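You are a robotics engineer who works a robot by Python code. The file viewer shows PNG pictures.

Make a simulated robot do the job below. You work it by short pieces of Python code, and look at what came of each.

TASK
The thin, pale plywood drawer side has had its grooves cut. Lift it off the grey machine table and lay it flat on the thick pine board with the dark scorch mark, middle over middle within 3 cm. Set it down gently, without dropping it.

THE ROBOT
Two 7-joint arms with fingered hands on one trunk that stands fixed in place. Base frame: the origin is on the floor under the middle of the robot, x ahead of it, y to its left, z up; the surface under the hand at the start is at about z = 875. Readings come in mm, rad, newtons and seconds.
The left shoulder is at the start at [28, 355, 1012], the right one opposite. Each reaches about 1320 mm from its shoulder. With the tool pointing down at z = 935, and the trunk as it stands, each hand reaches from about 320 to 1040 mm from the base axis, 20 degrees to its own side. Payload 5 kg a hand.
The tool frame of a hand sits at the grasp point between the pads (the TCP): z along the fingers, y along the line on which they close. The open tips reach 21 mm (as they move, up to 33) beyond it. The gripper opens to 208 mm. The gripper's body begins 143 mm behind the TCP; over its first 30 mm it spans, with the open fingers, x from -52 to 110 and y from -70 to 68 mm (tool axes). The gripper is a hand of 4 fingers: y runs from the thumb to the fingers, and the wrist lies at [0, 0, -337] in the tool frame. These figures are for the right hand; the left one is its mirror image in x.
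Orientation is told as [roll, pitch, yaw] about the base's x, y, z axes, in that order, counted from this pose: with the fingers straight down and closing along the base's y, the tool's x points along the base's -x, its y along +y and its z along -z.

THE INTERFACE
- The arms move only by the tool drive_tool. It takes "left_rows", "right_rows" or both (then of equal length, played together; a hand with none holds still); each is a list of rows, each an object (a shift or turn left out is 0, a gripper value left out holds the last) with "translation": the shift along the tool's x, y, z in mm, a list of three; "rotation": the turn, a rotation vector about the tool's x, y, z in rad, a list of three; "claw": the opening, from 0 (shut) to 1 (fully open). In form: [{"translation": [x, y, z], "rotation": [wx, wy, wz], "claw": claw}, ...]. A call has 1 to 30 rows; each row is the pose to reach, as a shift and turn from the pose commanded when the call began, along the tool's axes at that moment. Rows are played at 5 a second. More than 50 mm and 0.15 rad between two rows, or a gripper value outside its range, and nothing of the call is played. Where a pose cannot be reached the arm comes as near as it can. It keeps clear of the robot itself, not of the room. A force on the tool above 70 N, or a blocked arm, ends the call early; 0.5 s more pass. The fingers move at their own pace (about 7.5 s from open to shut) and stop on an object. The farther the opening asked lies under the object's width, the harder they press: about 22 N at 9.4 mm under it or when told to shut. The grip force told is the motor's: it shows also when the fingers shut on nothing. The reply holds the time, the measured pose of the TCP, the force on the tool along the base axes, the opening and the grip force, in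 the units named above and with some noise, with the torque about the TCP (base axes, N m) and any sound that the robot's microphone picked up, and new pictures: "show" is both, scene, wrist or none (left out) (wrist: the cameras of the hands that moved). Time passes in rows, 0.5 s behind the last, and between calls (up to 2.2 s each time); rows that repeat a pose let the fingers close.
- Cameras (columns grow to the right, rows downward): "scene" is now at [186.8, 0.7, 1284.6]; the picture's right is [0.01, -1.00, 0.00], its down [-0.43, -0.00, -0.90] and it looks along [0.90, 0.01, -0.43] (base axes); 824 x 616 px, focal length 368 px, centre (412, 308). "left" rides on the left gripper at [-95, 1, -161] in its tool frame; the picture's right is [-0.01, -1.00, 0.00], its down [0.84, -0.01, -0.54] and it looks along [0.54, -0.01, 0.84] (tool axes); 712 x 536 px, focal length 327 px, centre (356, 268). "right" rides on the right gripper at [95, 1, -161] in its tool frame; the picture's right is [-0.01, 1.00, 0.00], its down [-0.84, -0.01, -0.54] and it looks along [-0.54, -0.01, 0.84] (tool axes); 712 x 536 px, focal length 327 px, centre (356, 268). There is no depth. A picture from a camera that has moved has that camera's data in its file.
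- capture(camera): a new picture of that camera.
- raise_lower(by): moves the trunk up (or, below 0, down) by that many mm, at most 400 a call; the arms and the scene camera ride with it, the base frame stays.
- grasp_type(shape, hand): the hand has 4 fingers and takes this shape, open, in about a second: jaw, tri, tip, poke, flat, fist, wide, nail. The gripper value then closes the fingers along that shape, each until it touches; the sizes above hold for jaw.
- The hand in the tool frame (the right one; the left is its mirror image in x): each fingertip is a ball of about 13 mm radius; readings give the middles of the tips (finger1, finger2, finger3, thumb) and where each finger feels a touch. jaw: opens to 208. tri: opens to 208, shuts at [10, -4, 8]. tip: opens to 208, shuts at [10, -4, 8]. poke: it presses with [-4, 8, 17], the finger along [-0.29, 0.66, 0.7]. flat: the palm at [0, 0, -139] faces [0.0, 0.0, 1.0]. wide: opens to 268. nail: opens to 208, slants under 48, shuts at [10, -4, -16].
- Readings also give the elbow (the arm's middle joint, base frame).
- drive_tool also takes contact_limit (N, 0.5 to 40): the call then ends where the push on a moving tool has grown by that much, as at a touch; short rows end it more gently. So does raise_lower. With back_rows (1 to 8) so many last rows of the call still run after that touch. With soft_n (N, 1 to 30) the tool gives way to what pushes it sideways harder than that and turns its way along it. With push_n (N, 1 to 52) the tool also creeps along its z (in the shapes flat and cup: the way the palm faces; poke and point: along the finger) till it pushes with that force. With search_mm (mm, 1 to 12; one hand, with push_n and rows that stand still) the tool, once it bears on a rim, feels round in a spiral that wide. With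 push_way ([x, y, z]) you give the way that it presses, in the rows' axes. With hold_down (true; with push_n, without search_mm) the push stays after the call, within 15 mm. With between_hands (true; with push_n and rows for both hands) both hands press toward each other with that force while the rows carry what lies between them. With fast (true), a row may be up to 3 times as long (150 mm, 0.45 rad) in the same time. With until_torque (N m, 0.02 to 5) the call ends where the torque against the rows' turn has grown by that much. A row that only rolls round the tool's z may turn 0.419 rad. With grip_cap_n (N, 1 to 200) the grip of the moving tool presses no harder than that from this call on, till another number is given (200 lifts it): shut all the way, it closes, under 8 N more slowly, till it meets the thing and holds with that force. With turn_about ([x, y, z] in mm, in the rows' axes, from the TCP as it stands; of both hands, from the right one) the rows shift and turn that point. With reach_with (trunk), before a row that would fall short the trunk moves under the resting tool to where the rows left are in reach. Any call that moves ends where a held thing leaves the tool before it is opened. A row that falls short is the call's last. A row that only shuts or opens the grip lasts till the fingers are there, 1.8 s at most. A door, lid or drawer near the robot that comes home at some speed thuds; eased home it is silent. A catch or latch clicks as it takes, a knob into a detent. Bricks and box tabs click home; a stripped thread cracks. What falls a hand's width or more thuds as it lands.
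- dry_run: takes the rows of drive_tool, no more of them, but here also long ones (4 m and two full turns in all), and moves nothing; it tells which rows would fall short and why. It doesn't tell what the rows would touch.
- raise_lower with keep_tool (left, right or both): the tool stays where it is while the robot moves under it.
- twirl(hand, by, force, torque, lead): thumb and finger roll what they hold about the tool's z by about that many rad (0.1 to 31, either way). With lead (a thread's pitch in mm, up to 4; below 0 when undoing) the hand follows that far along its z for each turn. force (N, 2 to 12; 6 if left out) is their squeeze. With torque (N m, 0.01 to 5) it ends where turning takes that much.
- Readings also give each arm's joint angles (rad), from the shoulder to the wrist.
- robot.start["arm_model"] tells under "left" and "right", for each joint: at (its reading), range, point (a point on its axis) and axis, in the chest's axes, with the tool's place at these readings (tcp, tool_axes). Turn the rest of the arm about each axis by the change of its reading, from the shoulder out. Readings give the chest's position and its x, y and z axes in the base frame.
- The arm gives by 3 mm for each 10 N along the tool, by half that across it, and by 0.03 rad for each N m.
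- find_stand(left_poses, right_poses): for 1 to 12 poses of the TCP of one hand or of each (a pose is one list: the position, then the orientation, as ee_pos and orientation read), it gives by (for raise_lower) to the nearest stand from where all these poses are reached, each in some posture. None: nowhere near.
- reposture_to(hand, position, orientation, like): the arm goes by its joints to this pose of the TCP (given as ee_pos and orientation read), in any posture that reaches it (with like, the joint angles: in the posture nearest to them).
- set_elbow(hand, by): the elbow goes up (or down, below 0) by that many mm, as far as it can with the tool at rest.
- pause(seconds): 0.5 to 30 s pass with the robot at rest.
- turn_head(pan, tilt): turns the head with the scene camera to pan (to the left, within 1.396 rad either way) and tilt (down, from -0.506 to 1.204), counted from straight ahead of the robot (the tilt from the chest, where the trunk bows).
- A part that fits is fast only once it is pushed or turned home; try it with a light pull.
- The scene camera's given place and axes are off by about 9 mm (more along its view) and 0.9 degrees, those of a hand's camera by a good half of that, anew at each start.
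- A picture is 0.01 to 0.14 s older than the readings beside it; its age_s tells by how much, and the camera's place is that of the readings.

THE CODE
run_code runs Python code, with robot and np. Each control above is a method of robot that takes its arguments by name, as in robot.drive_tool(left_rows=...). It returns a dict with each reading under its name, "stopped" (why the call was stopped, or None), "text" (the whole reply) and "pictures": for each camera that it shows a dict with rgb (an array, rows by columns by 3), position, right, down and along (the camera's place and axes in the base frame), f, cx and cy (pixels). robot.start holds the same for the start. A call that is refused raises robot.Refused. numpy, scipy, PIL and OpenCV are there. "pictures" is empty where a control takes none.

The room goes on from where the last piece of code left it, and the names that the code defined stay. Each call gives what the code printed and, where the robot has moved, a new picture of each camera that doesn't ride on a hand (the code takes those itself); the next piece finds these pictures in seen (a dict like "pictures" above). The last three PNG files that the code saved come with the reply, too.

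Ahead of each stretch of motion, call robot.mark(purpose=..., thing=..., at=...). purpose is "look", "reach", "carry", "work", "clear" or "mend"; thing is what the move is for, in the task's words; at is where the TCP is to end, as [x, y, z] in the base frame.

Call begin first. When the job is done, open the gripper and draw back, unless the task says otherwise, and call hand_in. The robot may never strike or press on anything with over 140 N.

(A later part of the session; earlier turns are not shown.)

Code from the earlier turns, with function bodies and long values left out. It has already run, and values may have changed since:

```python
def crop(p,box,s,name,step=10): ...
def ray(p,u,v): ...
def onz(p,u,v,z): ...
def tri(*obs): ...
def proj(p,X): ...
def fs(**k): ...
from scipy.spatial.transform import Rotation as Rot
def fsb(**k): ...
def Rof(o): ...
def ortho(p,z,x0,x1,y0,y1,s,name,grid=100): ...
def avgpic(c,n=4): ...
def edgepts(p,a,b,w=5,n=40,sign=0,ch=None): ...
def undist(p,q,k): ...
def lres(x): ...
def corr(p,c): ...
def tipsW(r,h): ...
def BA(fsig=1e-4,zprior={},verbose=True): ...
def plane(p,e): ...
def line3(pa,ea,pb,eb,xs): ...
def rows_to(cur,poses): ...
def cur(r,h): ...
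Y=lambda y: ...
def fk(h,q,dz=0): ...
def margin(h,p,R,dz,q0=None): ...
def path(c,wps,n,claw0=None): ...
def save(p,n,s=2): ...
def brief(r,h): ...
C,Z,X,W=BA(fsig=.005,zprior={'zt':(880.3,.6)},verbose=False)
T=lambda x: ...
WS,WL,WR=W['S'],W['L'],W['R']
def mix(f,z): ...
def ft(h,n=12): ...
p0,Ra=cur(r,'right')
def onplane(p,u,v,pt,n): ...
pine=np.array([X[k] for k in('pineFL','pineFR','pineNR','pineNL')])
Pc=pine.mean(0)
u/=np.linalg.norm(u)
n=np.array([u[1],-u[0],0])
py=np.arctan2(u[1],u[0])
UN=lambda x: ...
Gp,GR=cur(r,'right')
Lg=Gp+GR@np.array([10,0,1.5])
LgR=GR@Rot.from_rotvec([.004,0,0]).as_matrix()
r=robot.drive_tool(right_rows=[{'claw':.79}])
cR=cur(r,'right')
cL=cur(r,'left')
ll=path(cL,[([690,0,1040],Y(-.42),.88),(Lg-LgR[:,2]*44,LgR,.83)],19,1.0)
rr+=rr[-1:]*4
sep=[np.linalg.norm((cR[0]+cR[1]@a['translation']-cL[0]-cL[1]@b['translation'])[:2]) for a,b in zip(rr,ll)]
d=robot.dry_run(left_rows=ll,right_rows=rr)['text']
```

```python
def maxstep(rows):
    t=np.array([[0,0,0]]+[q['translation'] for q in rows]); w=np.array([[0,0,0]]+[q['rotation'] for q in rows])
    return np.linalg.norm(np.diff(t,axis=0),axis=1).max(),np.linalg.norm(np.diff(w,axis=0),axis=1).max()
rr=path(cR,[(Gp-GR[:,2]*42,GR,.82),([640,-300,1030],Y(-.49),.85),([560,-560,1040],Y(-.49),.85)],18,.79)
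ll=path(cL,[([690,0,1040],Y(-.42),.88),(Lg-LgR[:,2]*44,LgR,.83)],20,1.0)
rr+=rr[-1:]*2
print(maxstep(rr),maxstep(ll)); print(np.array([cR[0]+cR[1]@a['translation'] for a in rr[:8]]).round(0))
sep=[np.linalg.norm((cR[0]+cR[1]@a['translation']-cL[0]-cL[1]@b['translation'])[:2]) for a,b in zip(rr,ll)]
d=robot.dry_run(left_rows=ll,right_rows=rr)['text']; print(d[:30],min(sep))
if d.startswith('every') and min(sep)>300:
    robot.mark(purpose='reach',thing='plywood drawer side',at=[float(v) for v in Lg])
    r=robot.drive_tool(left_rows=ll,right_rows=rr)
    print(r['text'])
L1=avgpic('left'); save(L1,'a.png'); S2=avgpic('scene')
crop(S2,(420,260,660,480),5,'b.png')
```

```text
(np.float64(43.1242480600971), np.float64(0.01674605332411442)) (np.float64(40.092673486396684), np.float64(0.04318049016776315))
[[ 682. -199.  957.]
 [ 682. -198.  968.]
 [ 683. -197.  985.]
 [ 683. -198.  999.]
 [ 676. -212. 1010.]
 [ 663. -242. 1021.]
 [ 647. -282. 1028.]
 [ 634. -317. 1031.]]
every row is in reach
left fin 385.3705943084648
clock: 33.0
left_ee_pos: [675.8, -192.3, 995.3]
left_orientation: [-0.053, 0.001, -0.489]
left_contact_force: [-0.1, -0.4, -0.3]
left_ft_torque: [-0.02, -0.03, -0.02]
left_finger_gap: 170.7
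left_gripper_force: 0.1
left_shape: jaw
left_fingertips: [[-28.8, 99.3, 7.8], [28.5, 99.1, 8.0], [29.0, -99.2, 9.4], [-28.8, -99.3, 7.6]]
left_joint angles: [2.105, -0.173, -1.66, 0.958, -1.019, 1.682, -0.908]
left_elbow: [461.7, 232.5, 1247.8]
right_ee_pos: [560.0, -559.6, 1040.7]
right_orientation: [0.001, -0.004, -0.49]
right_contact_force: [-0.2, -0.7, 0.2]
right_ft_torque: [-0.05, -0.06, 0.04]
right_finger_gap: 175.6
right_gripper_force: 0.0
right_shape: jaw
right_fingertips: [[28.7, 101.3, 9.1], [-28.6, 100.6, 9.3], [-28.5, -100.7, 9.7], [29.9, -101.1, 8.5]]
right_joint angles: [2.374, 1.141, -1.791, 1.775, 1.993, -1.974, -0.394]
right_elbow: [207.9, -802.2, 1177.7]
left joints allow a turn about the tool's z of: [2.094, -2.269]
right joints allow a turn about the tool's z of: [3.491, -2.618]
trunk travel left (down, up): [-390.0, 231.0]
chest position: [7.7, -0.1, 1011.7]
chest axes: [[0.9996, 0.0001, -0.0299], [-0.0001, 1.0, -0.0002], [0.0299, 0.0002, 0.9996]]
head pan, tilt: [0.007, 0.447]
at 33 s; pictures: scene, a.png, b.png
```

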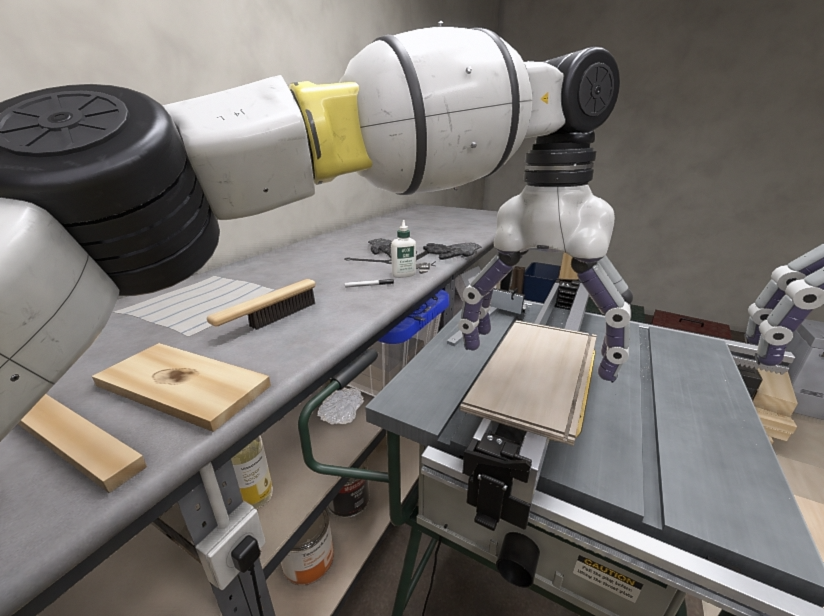

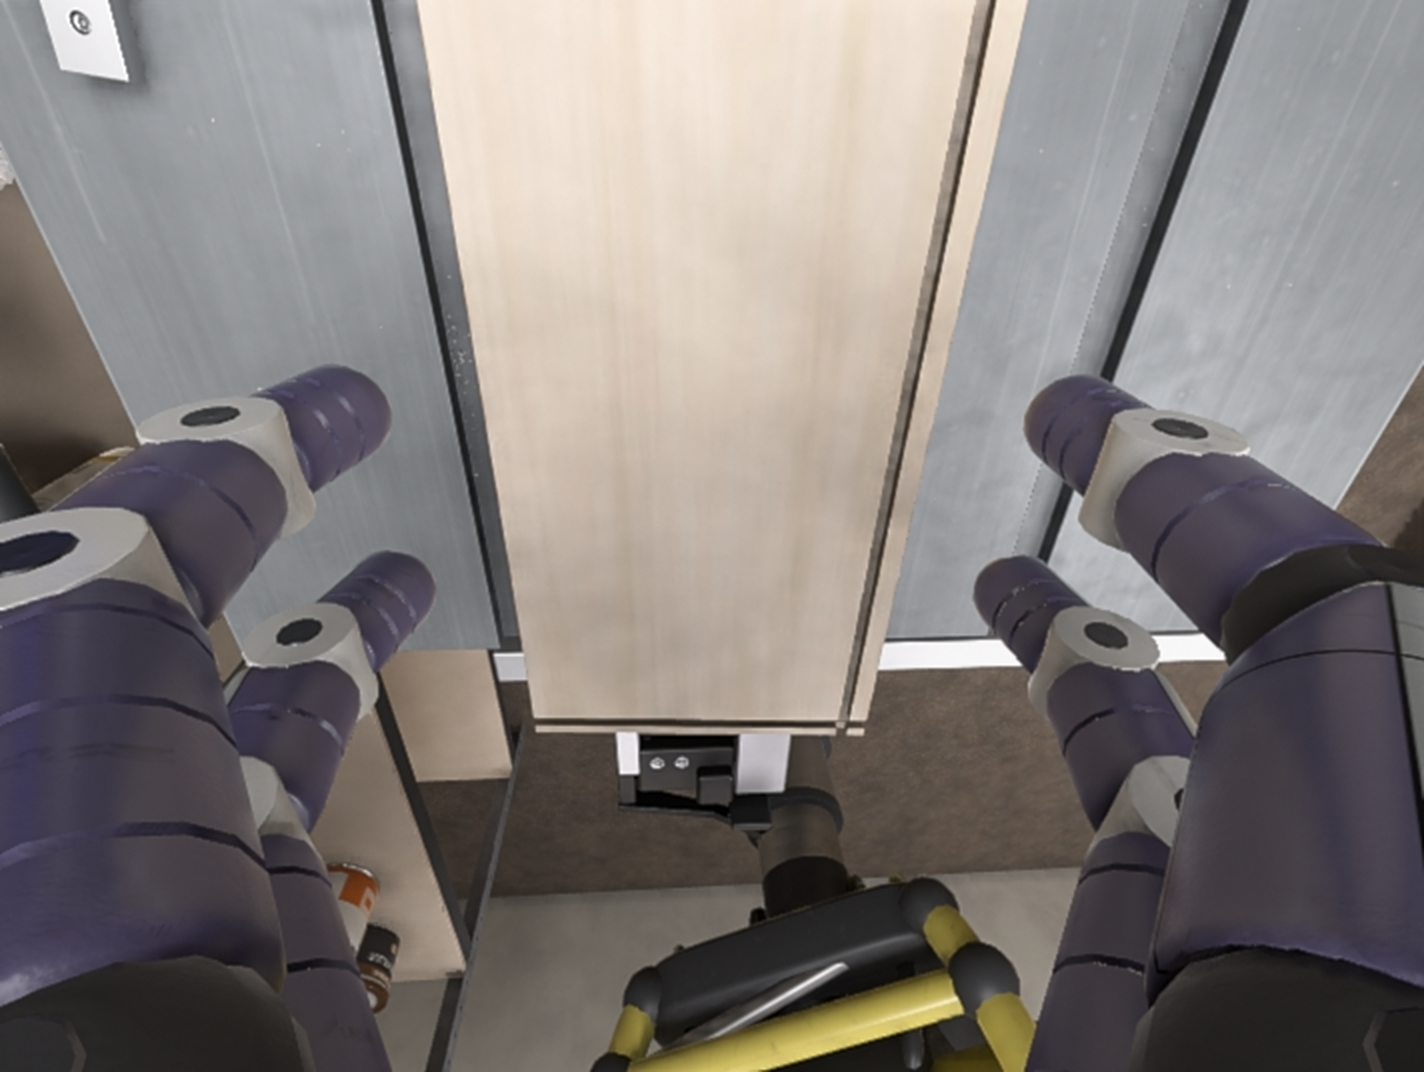

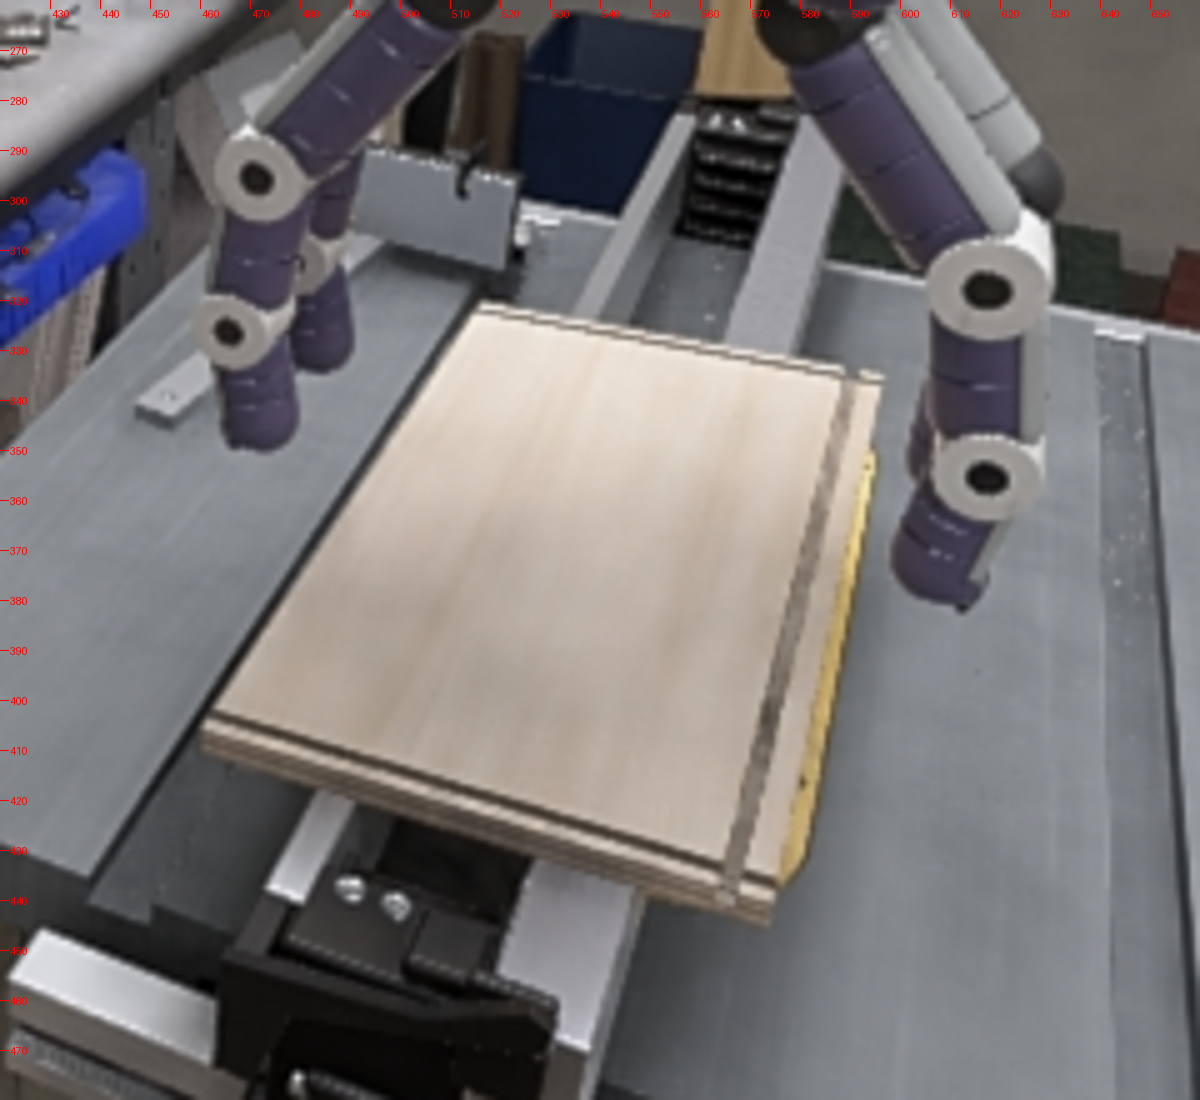

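```python
p0,Ra=cur(r,'left'); WL1=corr(L1,C['left'])
top=Gp+GR[:,2]*6.4
for q in((268,365.8),(431.3,368),(208.5,0),(514,0)): print(Ra.T@(onplane(WL1,*q,top,GR[:,2])-p0))
robot.mark(purpose='reach',thing='plywood drawer side',at=[float(v) for v in Lg])
rows=path((p0,Ra),[(Lg,LgR,.78)],6,.83)
rows.append(dict(rows[-1],claw=.66))
r=robot.drive_tool(left_rows=rows,grip_cap_n=22)
brief(r,'left'); L2=avgpic('left'); save(L2,'a.png'); rL2=r; S3=avgpic('scene')
crop(S3,(420,260,660,480),5,'b.png')
```

```text
[140.538  74.737  48.292]
[142.967 -74.559  49.192]
[-118.419   71.905   47.84 ]
[-121.76   -77.312   48.729]
stopped: None
clock: 35.7
left_ee_pos: [672.2, -194.4, 951.4]
left_orientation: [-0.055, -0.003, -0.495]
left_contact_force: [-0.4, 0.5, 0.5]
left_ft_torque: [-0.05, -0.06, -0.02]
left_finger_gap: 145.1
left_gripper_force: 19.7
left_shape: jaw
left_fingertips: [[-28.7, 84.0, 9.2], [29.8, 84.6, 8.5], [29.6, -85.2, 8.9], [-29.5, -86.0, 8.9]]
left_touch: [[-28.7, 74.1, 9.2], [30.4, 73.8, 9.4], [28.8, -76.0, 8.0], [-30.2, -76.5, 7.7]]
left_joint angles: [2.065, -0.148, -1.676, 1.042, -1.047, 1.62, -0.876]
left_elbow: [474.8, 242.9, 1229.1]
left joints allow a turn about the tool's z of: [2.094, -2.618]
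at 36 s; pictures: scene, a.png, b.png
```

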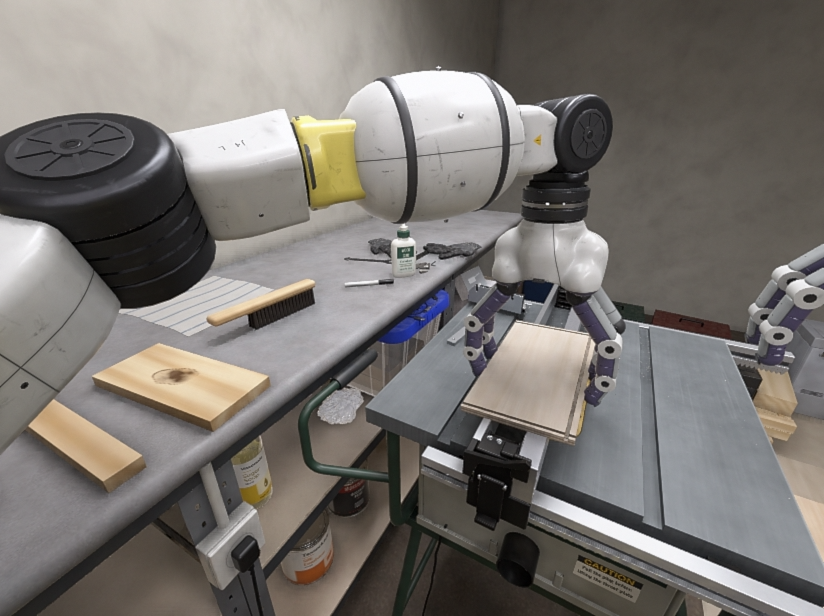

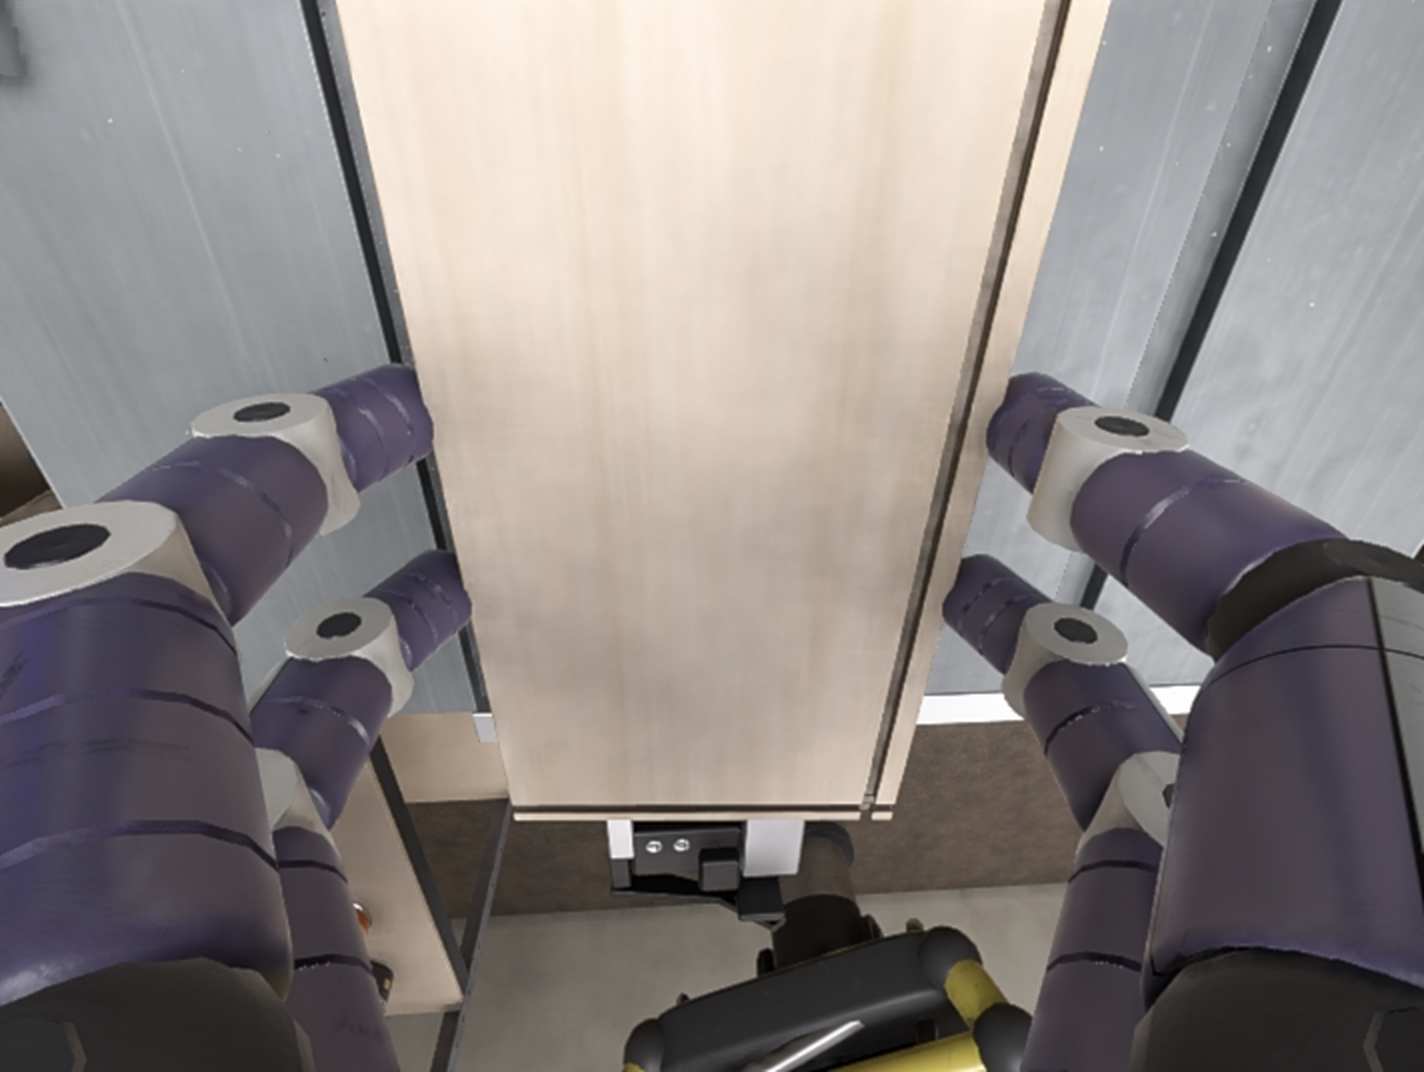

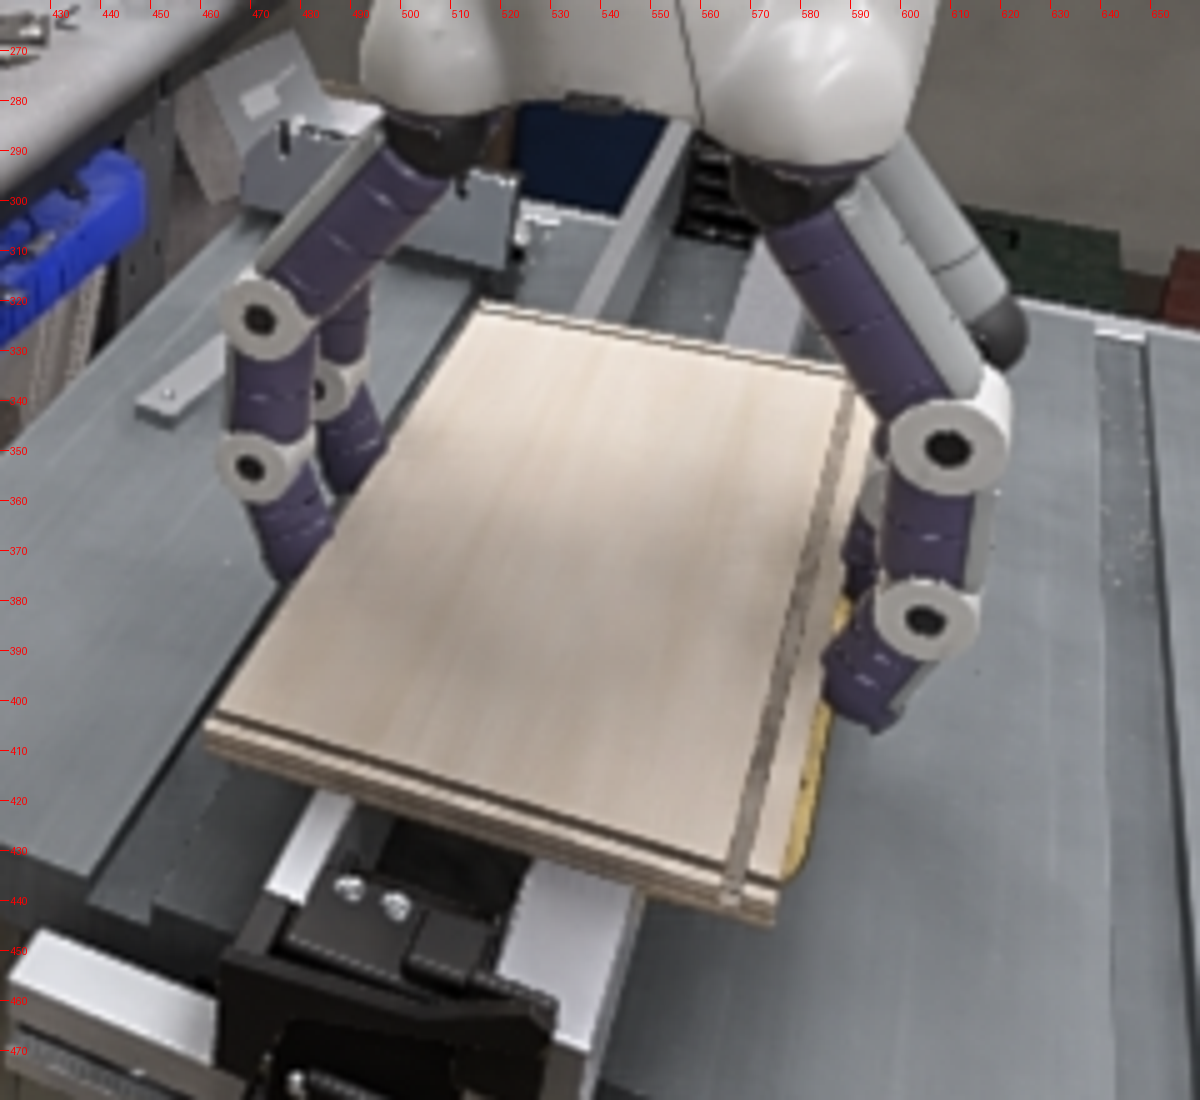

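```python
tgt=Pc-9*u-4*n; tgt[2]=950
robot.mark(purpose='carry',thing='plywood drawer side',at=[float(v) for v in tgt])
c=cur(r,'left')
r=robot.drive_tool(left_rows=path(c,[(c[0]+[3,6,38],c[1])],5))
print(r['stopped'],r['left_gripper_force'],r['left_finger_gap'],r['left_touch'],r['left_contact_force'])
La=avgpic('left',2)
def endrow(p): return np.median(edgepts(p,(262,410),(300,410),w=4,n=8)[:,1])
print(endrow(L2),endrow(La))
ok=r['stopped'] is None and r['left_gripper_force']>15 and abs(endrow(L2)-endrow(La))<2
c=cur(r,'left')
rows=path(c,[([672,-110,1012],Y(-.3)),([660,120,1035],Y(.6)),([651,320,1030],Y(py)),([tgt[0],tgt[1],1008],Y(py))],24)
d=robot.dry_run(left_rows=rows)['text']; print(d[:200],maxstep(rows))
if ok and d.startswith('every'):
    r=robot.drive_tool(left_rows=rows); brief(r,'left')
L3=avgpic('left'); save(L3,'a.png'); S4=avgpic('scene')
crop(S4,(0,230,340,500),4,'b.png',20)
```

```text
None 17.8 145.0 [[-28.8, 74.5, 9.0], [30.1, 74.3, 8.3], [29.3, -76.0, 7.1], [-29.8, -76.4, 7.4]] [-0.5, -0.9, -2.8]
410.2 406.9
every row is in reach
left fingertips at the last pose, as now bent (base frame): [[583.0, 430.0, 999.0], [561.0, 376.0, 999.0], [719.0, 312.0, 1000.0], [741.0, 365.0, 1000.0]] (np.float64(35.35279593041425), np.float64(0.13813893783458597))
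at 37 s; pictures: scene, a.png, b.png
```

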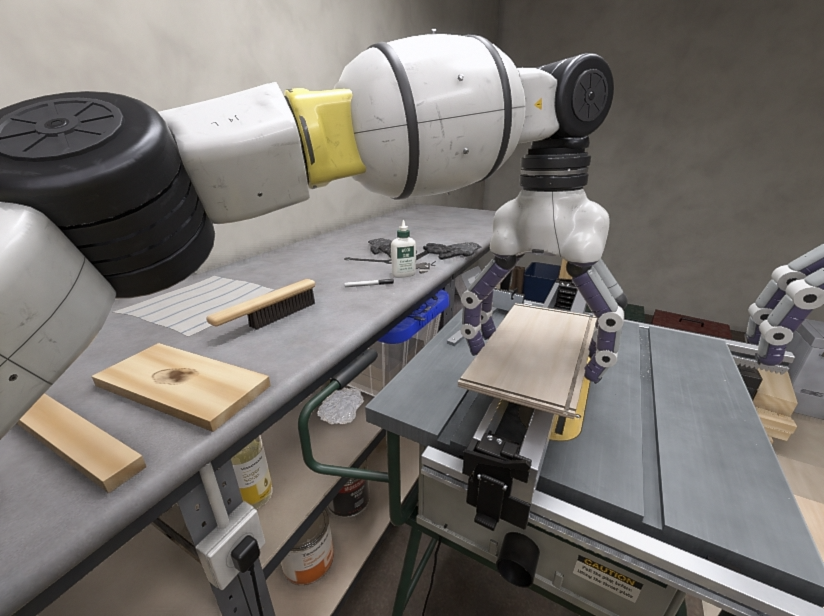

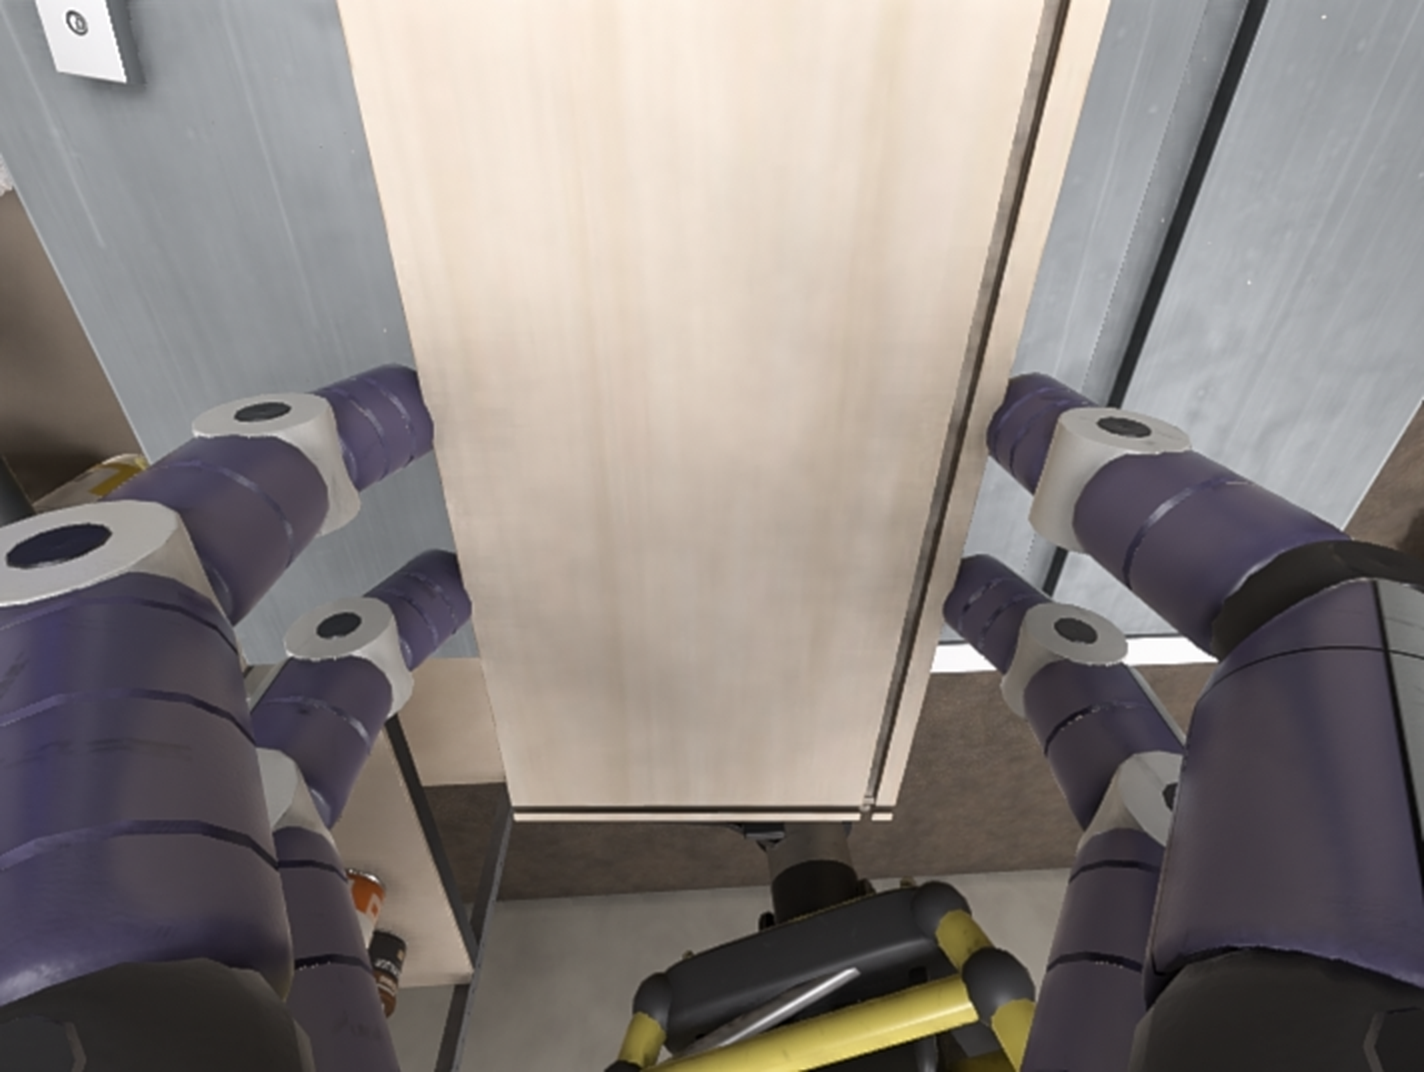

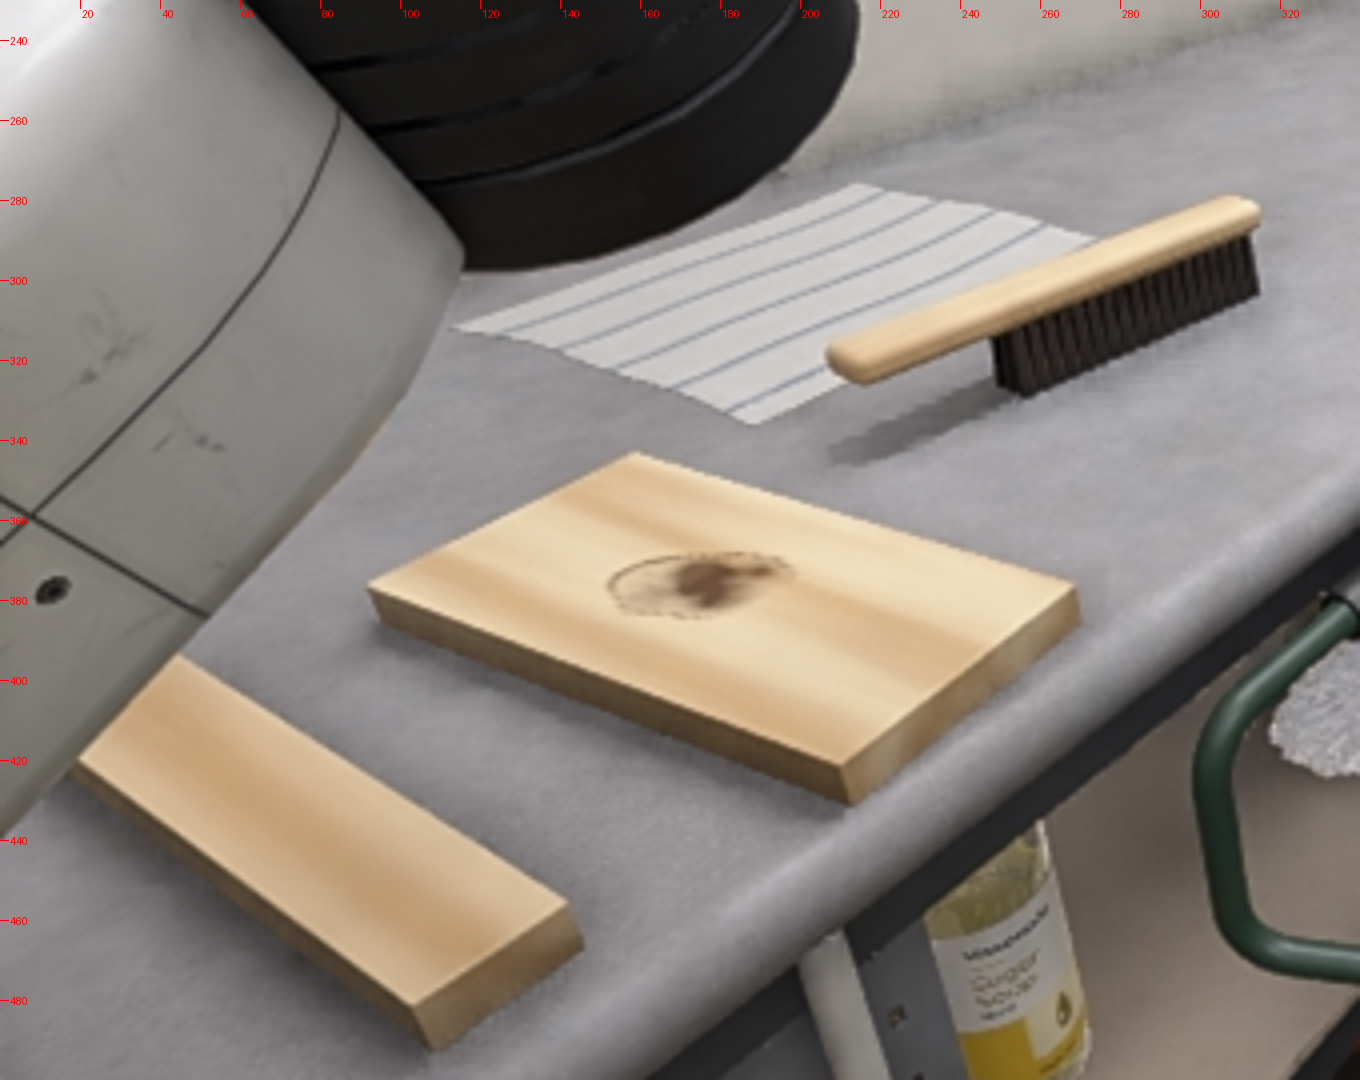

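```python
r=robot.drive_tool(left_rows=rows); brief(r,'left')
L3=avgpic('left'); save(L3,'a.png'); S4=avgpic('scene')
crop(S4,(0,230,340,500),4,'b.png',20)
```

```text
stopped: None
clock: 42.3
left_ee_pos: [650.0, 370.5, 1009.1]
left_orientation: [-0.011, -0.001, 1.185]
left_contact_force: [0.6, 0.8, -2.4]
left_ft_torque: [-0.08, 0.05, -0.02]
left_finger_gap: 144.5
left_gripper_force: 17.5
left_shape: jaw
left_fingertips: [[-28.7, 84.0, 9.2], [29.8, 84.6, 8.5], [29.2, -86.7, 8.6], [-29.5, -86.0, 8.9]]
left_touch: [[-28.9, 73.3, 9.0], [30.5, 74.1, 8.6], [29.8, -75.7, 7.5], [-30.7, -75.5, 8.0]]
left_joint angles: [2.428, 0.775, -2.037, 1.695, -1.0, 1.651, 0.421]
left_elbow: [303.0, 688.1, 1285.2]
left joints allow a turn about the tool's z of: [3.491, -2.793]
at 42 s; pictures: scene, a.png, b.png
```

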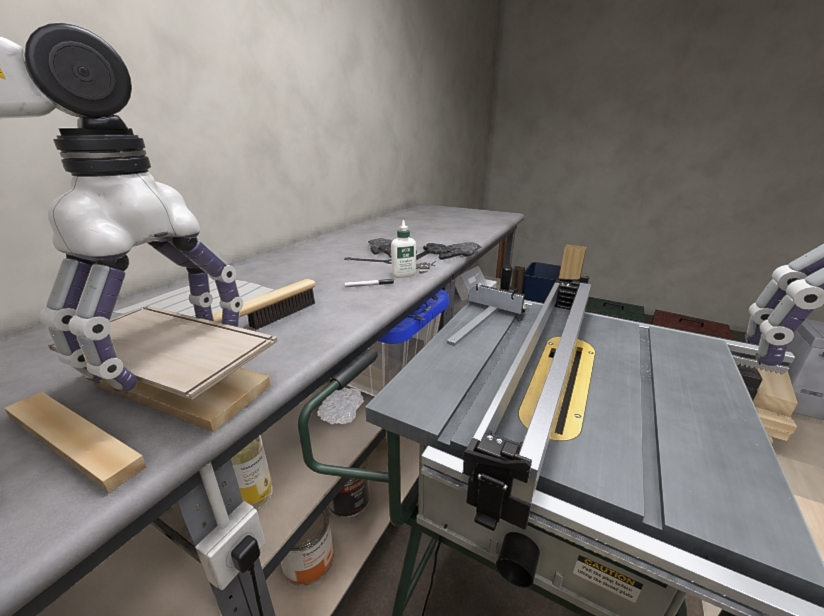

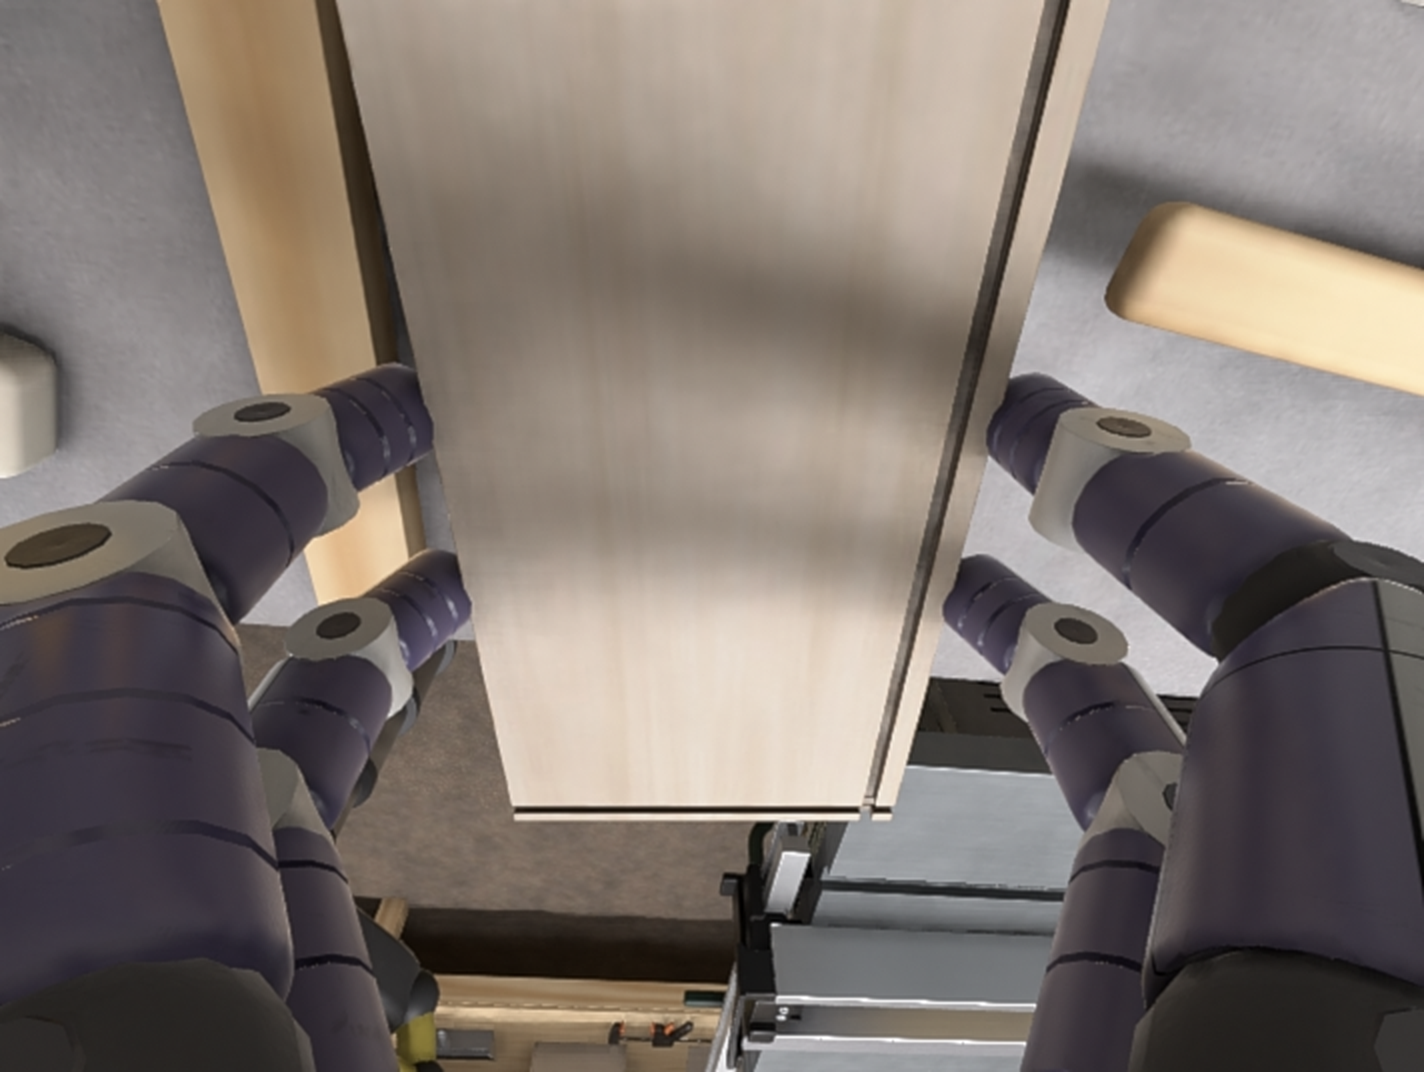

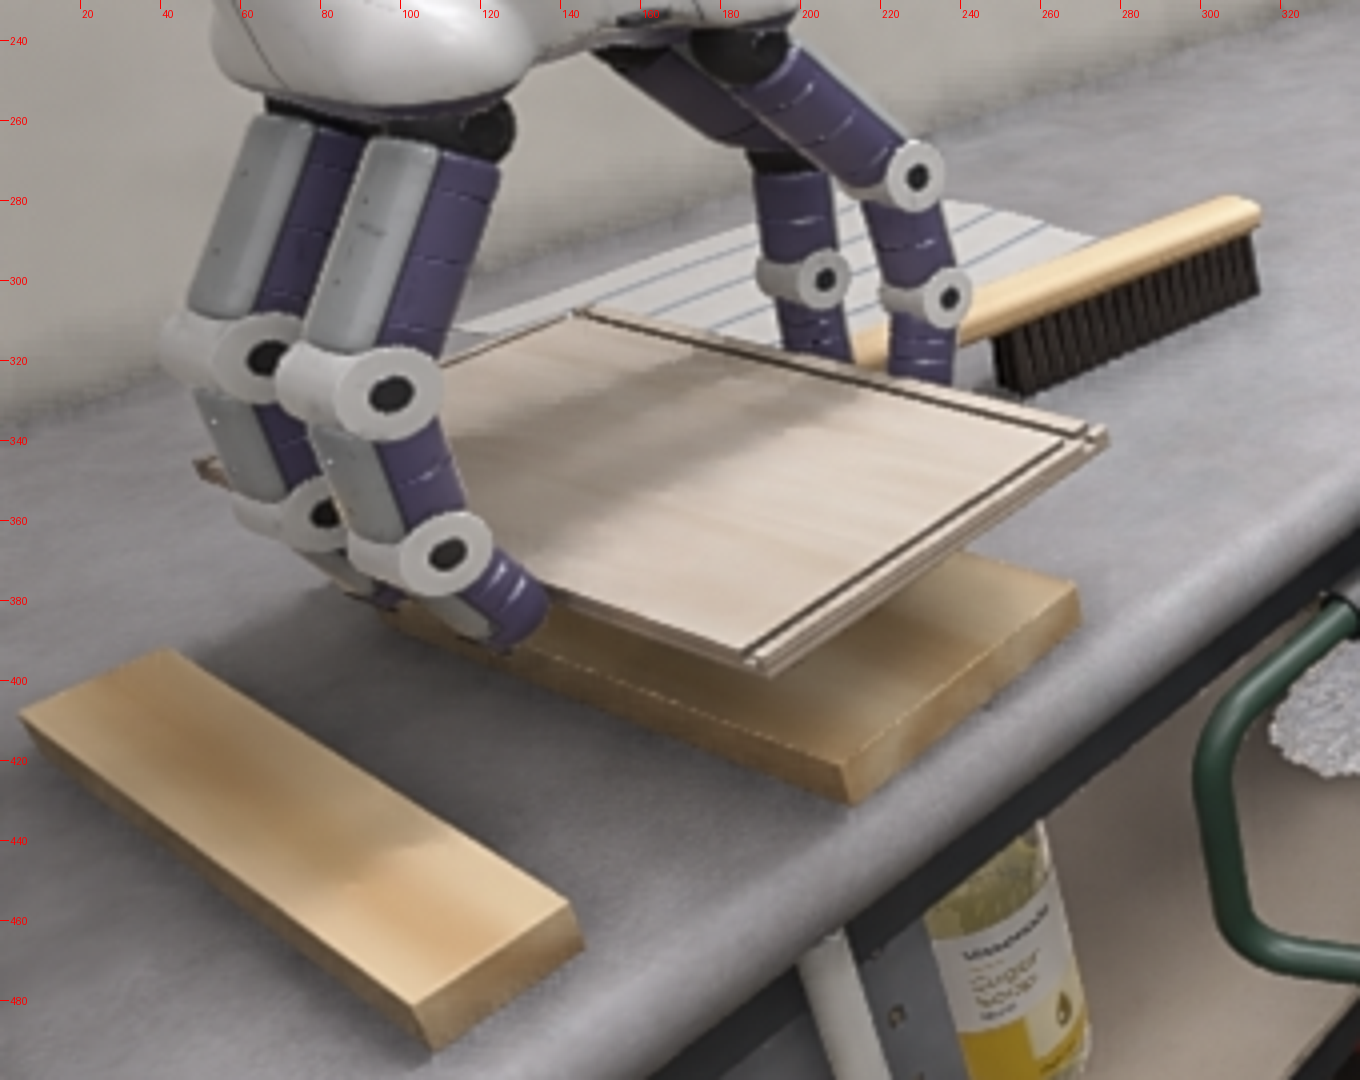

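```python
p0,Ra=cur(r,'left'); WL3=corr(L3,C['left']); WS4=corr(S4,C['scene'])
br=[Ra.T@(onz(WL3,*q,968)-p0) for q in((552.5,148),(560,158),(575,106))]; print('brush',np.round(br))
sp=[Ra.T@(onz(WL3,*q,938)-p0) for q in((187,180),(203,270))]; print('strip',np.round(sp))
cs=np.array([onz(WS4,*q,p0[2]-4.5) for q in((146,305.8),(276,337),(190,396.3),(48,345))]); print([UN(q) for q in cs],UN(cs.mean(0)))
print('pine now',[UN(onz(WS4,*q,937.6)) for q in((268.5,375.5),(210,421))])
if br[0][1]<-112 and sp[0][1]>105 and np.linalg.norm(UN(cs.mean(0))[:2])<12:
    Rt=Rof([-.003,-.002,py]); poses=[]
    for z in(1005,1000,995,990,985,980,975,970,965,961,958,955.5,953.8,952.5,951.3,950.1,949,948,947,946,945):
        f=min(1,(1009-z)/25); poses.append(([tgt[0],tgt[1],z],Ra@Rot.from_rotvec(f*Rot.from_matrix(Ra.T@Rt).as_rotvec()).as_matrix()))
    r=robot.drive_tool(left_rows=rows_to((p0,Ra),poses),contact_limit=4); brief(r,'left')
L4=avgpic('left'); save(L4,'a.png'); S5=avgpic('scene')
crop(S5,(0,230,340,500),4,'b.png',20)
```

```text
brush [[ -57. -117.   42.]
 [ -52. -123.   43.]
 [ -80. -122.   43.]]
strip [[-26. 116.  70.]
 [ 48. 121.  70.]]
[array([ 151.1,   67.7, 1004.6]), array([-144.3,   70.6, 1004.6]), array([-148.3,  -81.7, 1004.6]), array([ 148.7,  -80.3, 1004.6])] [   1.8   -5.9 1004.6]
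pine now [array([-128.7,   56.2,  937.6]), array([-129.6,  -55.6,  937.6])]
stopped: stopped in row 17 (left hand): the force on the tool changed by as much as was asked; the commanded pose now lies on the row's line, as far along as the tool got
clock: 46.1
left_ee_pos: [650.6, 371.7, 952.3]
left_orientation: [0.001, -0.005, 1.185]
left_contact_force: [-0.4, 0.3, -1.6]
left_ft_torque: [0.0, -0.07, 0.01]
left_finger_gap: 144.5
left_gripper_force: 17.6
left_shape: jaw
left_fingertips: [[-28.7, 84.0, 9.2], [29.8, 84.6, 8.5], [29.3, -86.3, 8.1], [-29.5, -86.0, 8.9]]
left_touch: [[-28.2, 73.7, 9.1], [30.5, 73.4, 9.2], [29.2, -76.4, 7.9], [-29.9, -76.3, 8.0]]
left_joint angles: [2.381, 0.796, -2.065, 1.761, -1.047, 1.585, 0.449]
left_elbow: [309.6, 697.4, 1265.7]
left joints allow a turn about the tool's z of: [3.491, -2.793]
stopped in row 17 (left hand): the force on the tool changed by as much as was asked; the commanded pose now lies on the row's line, as far along as the tool got
at 46 s; pictures: scene, a.png, b.png
```

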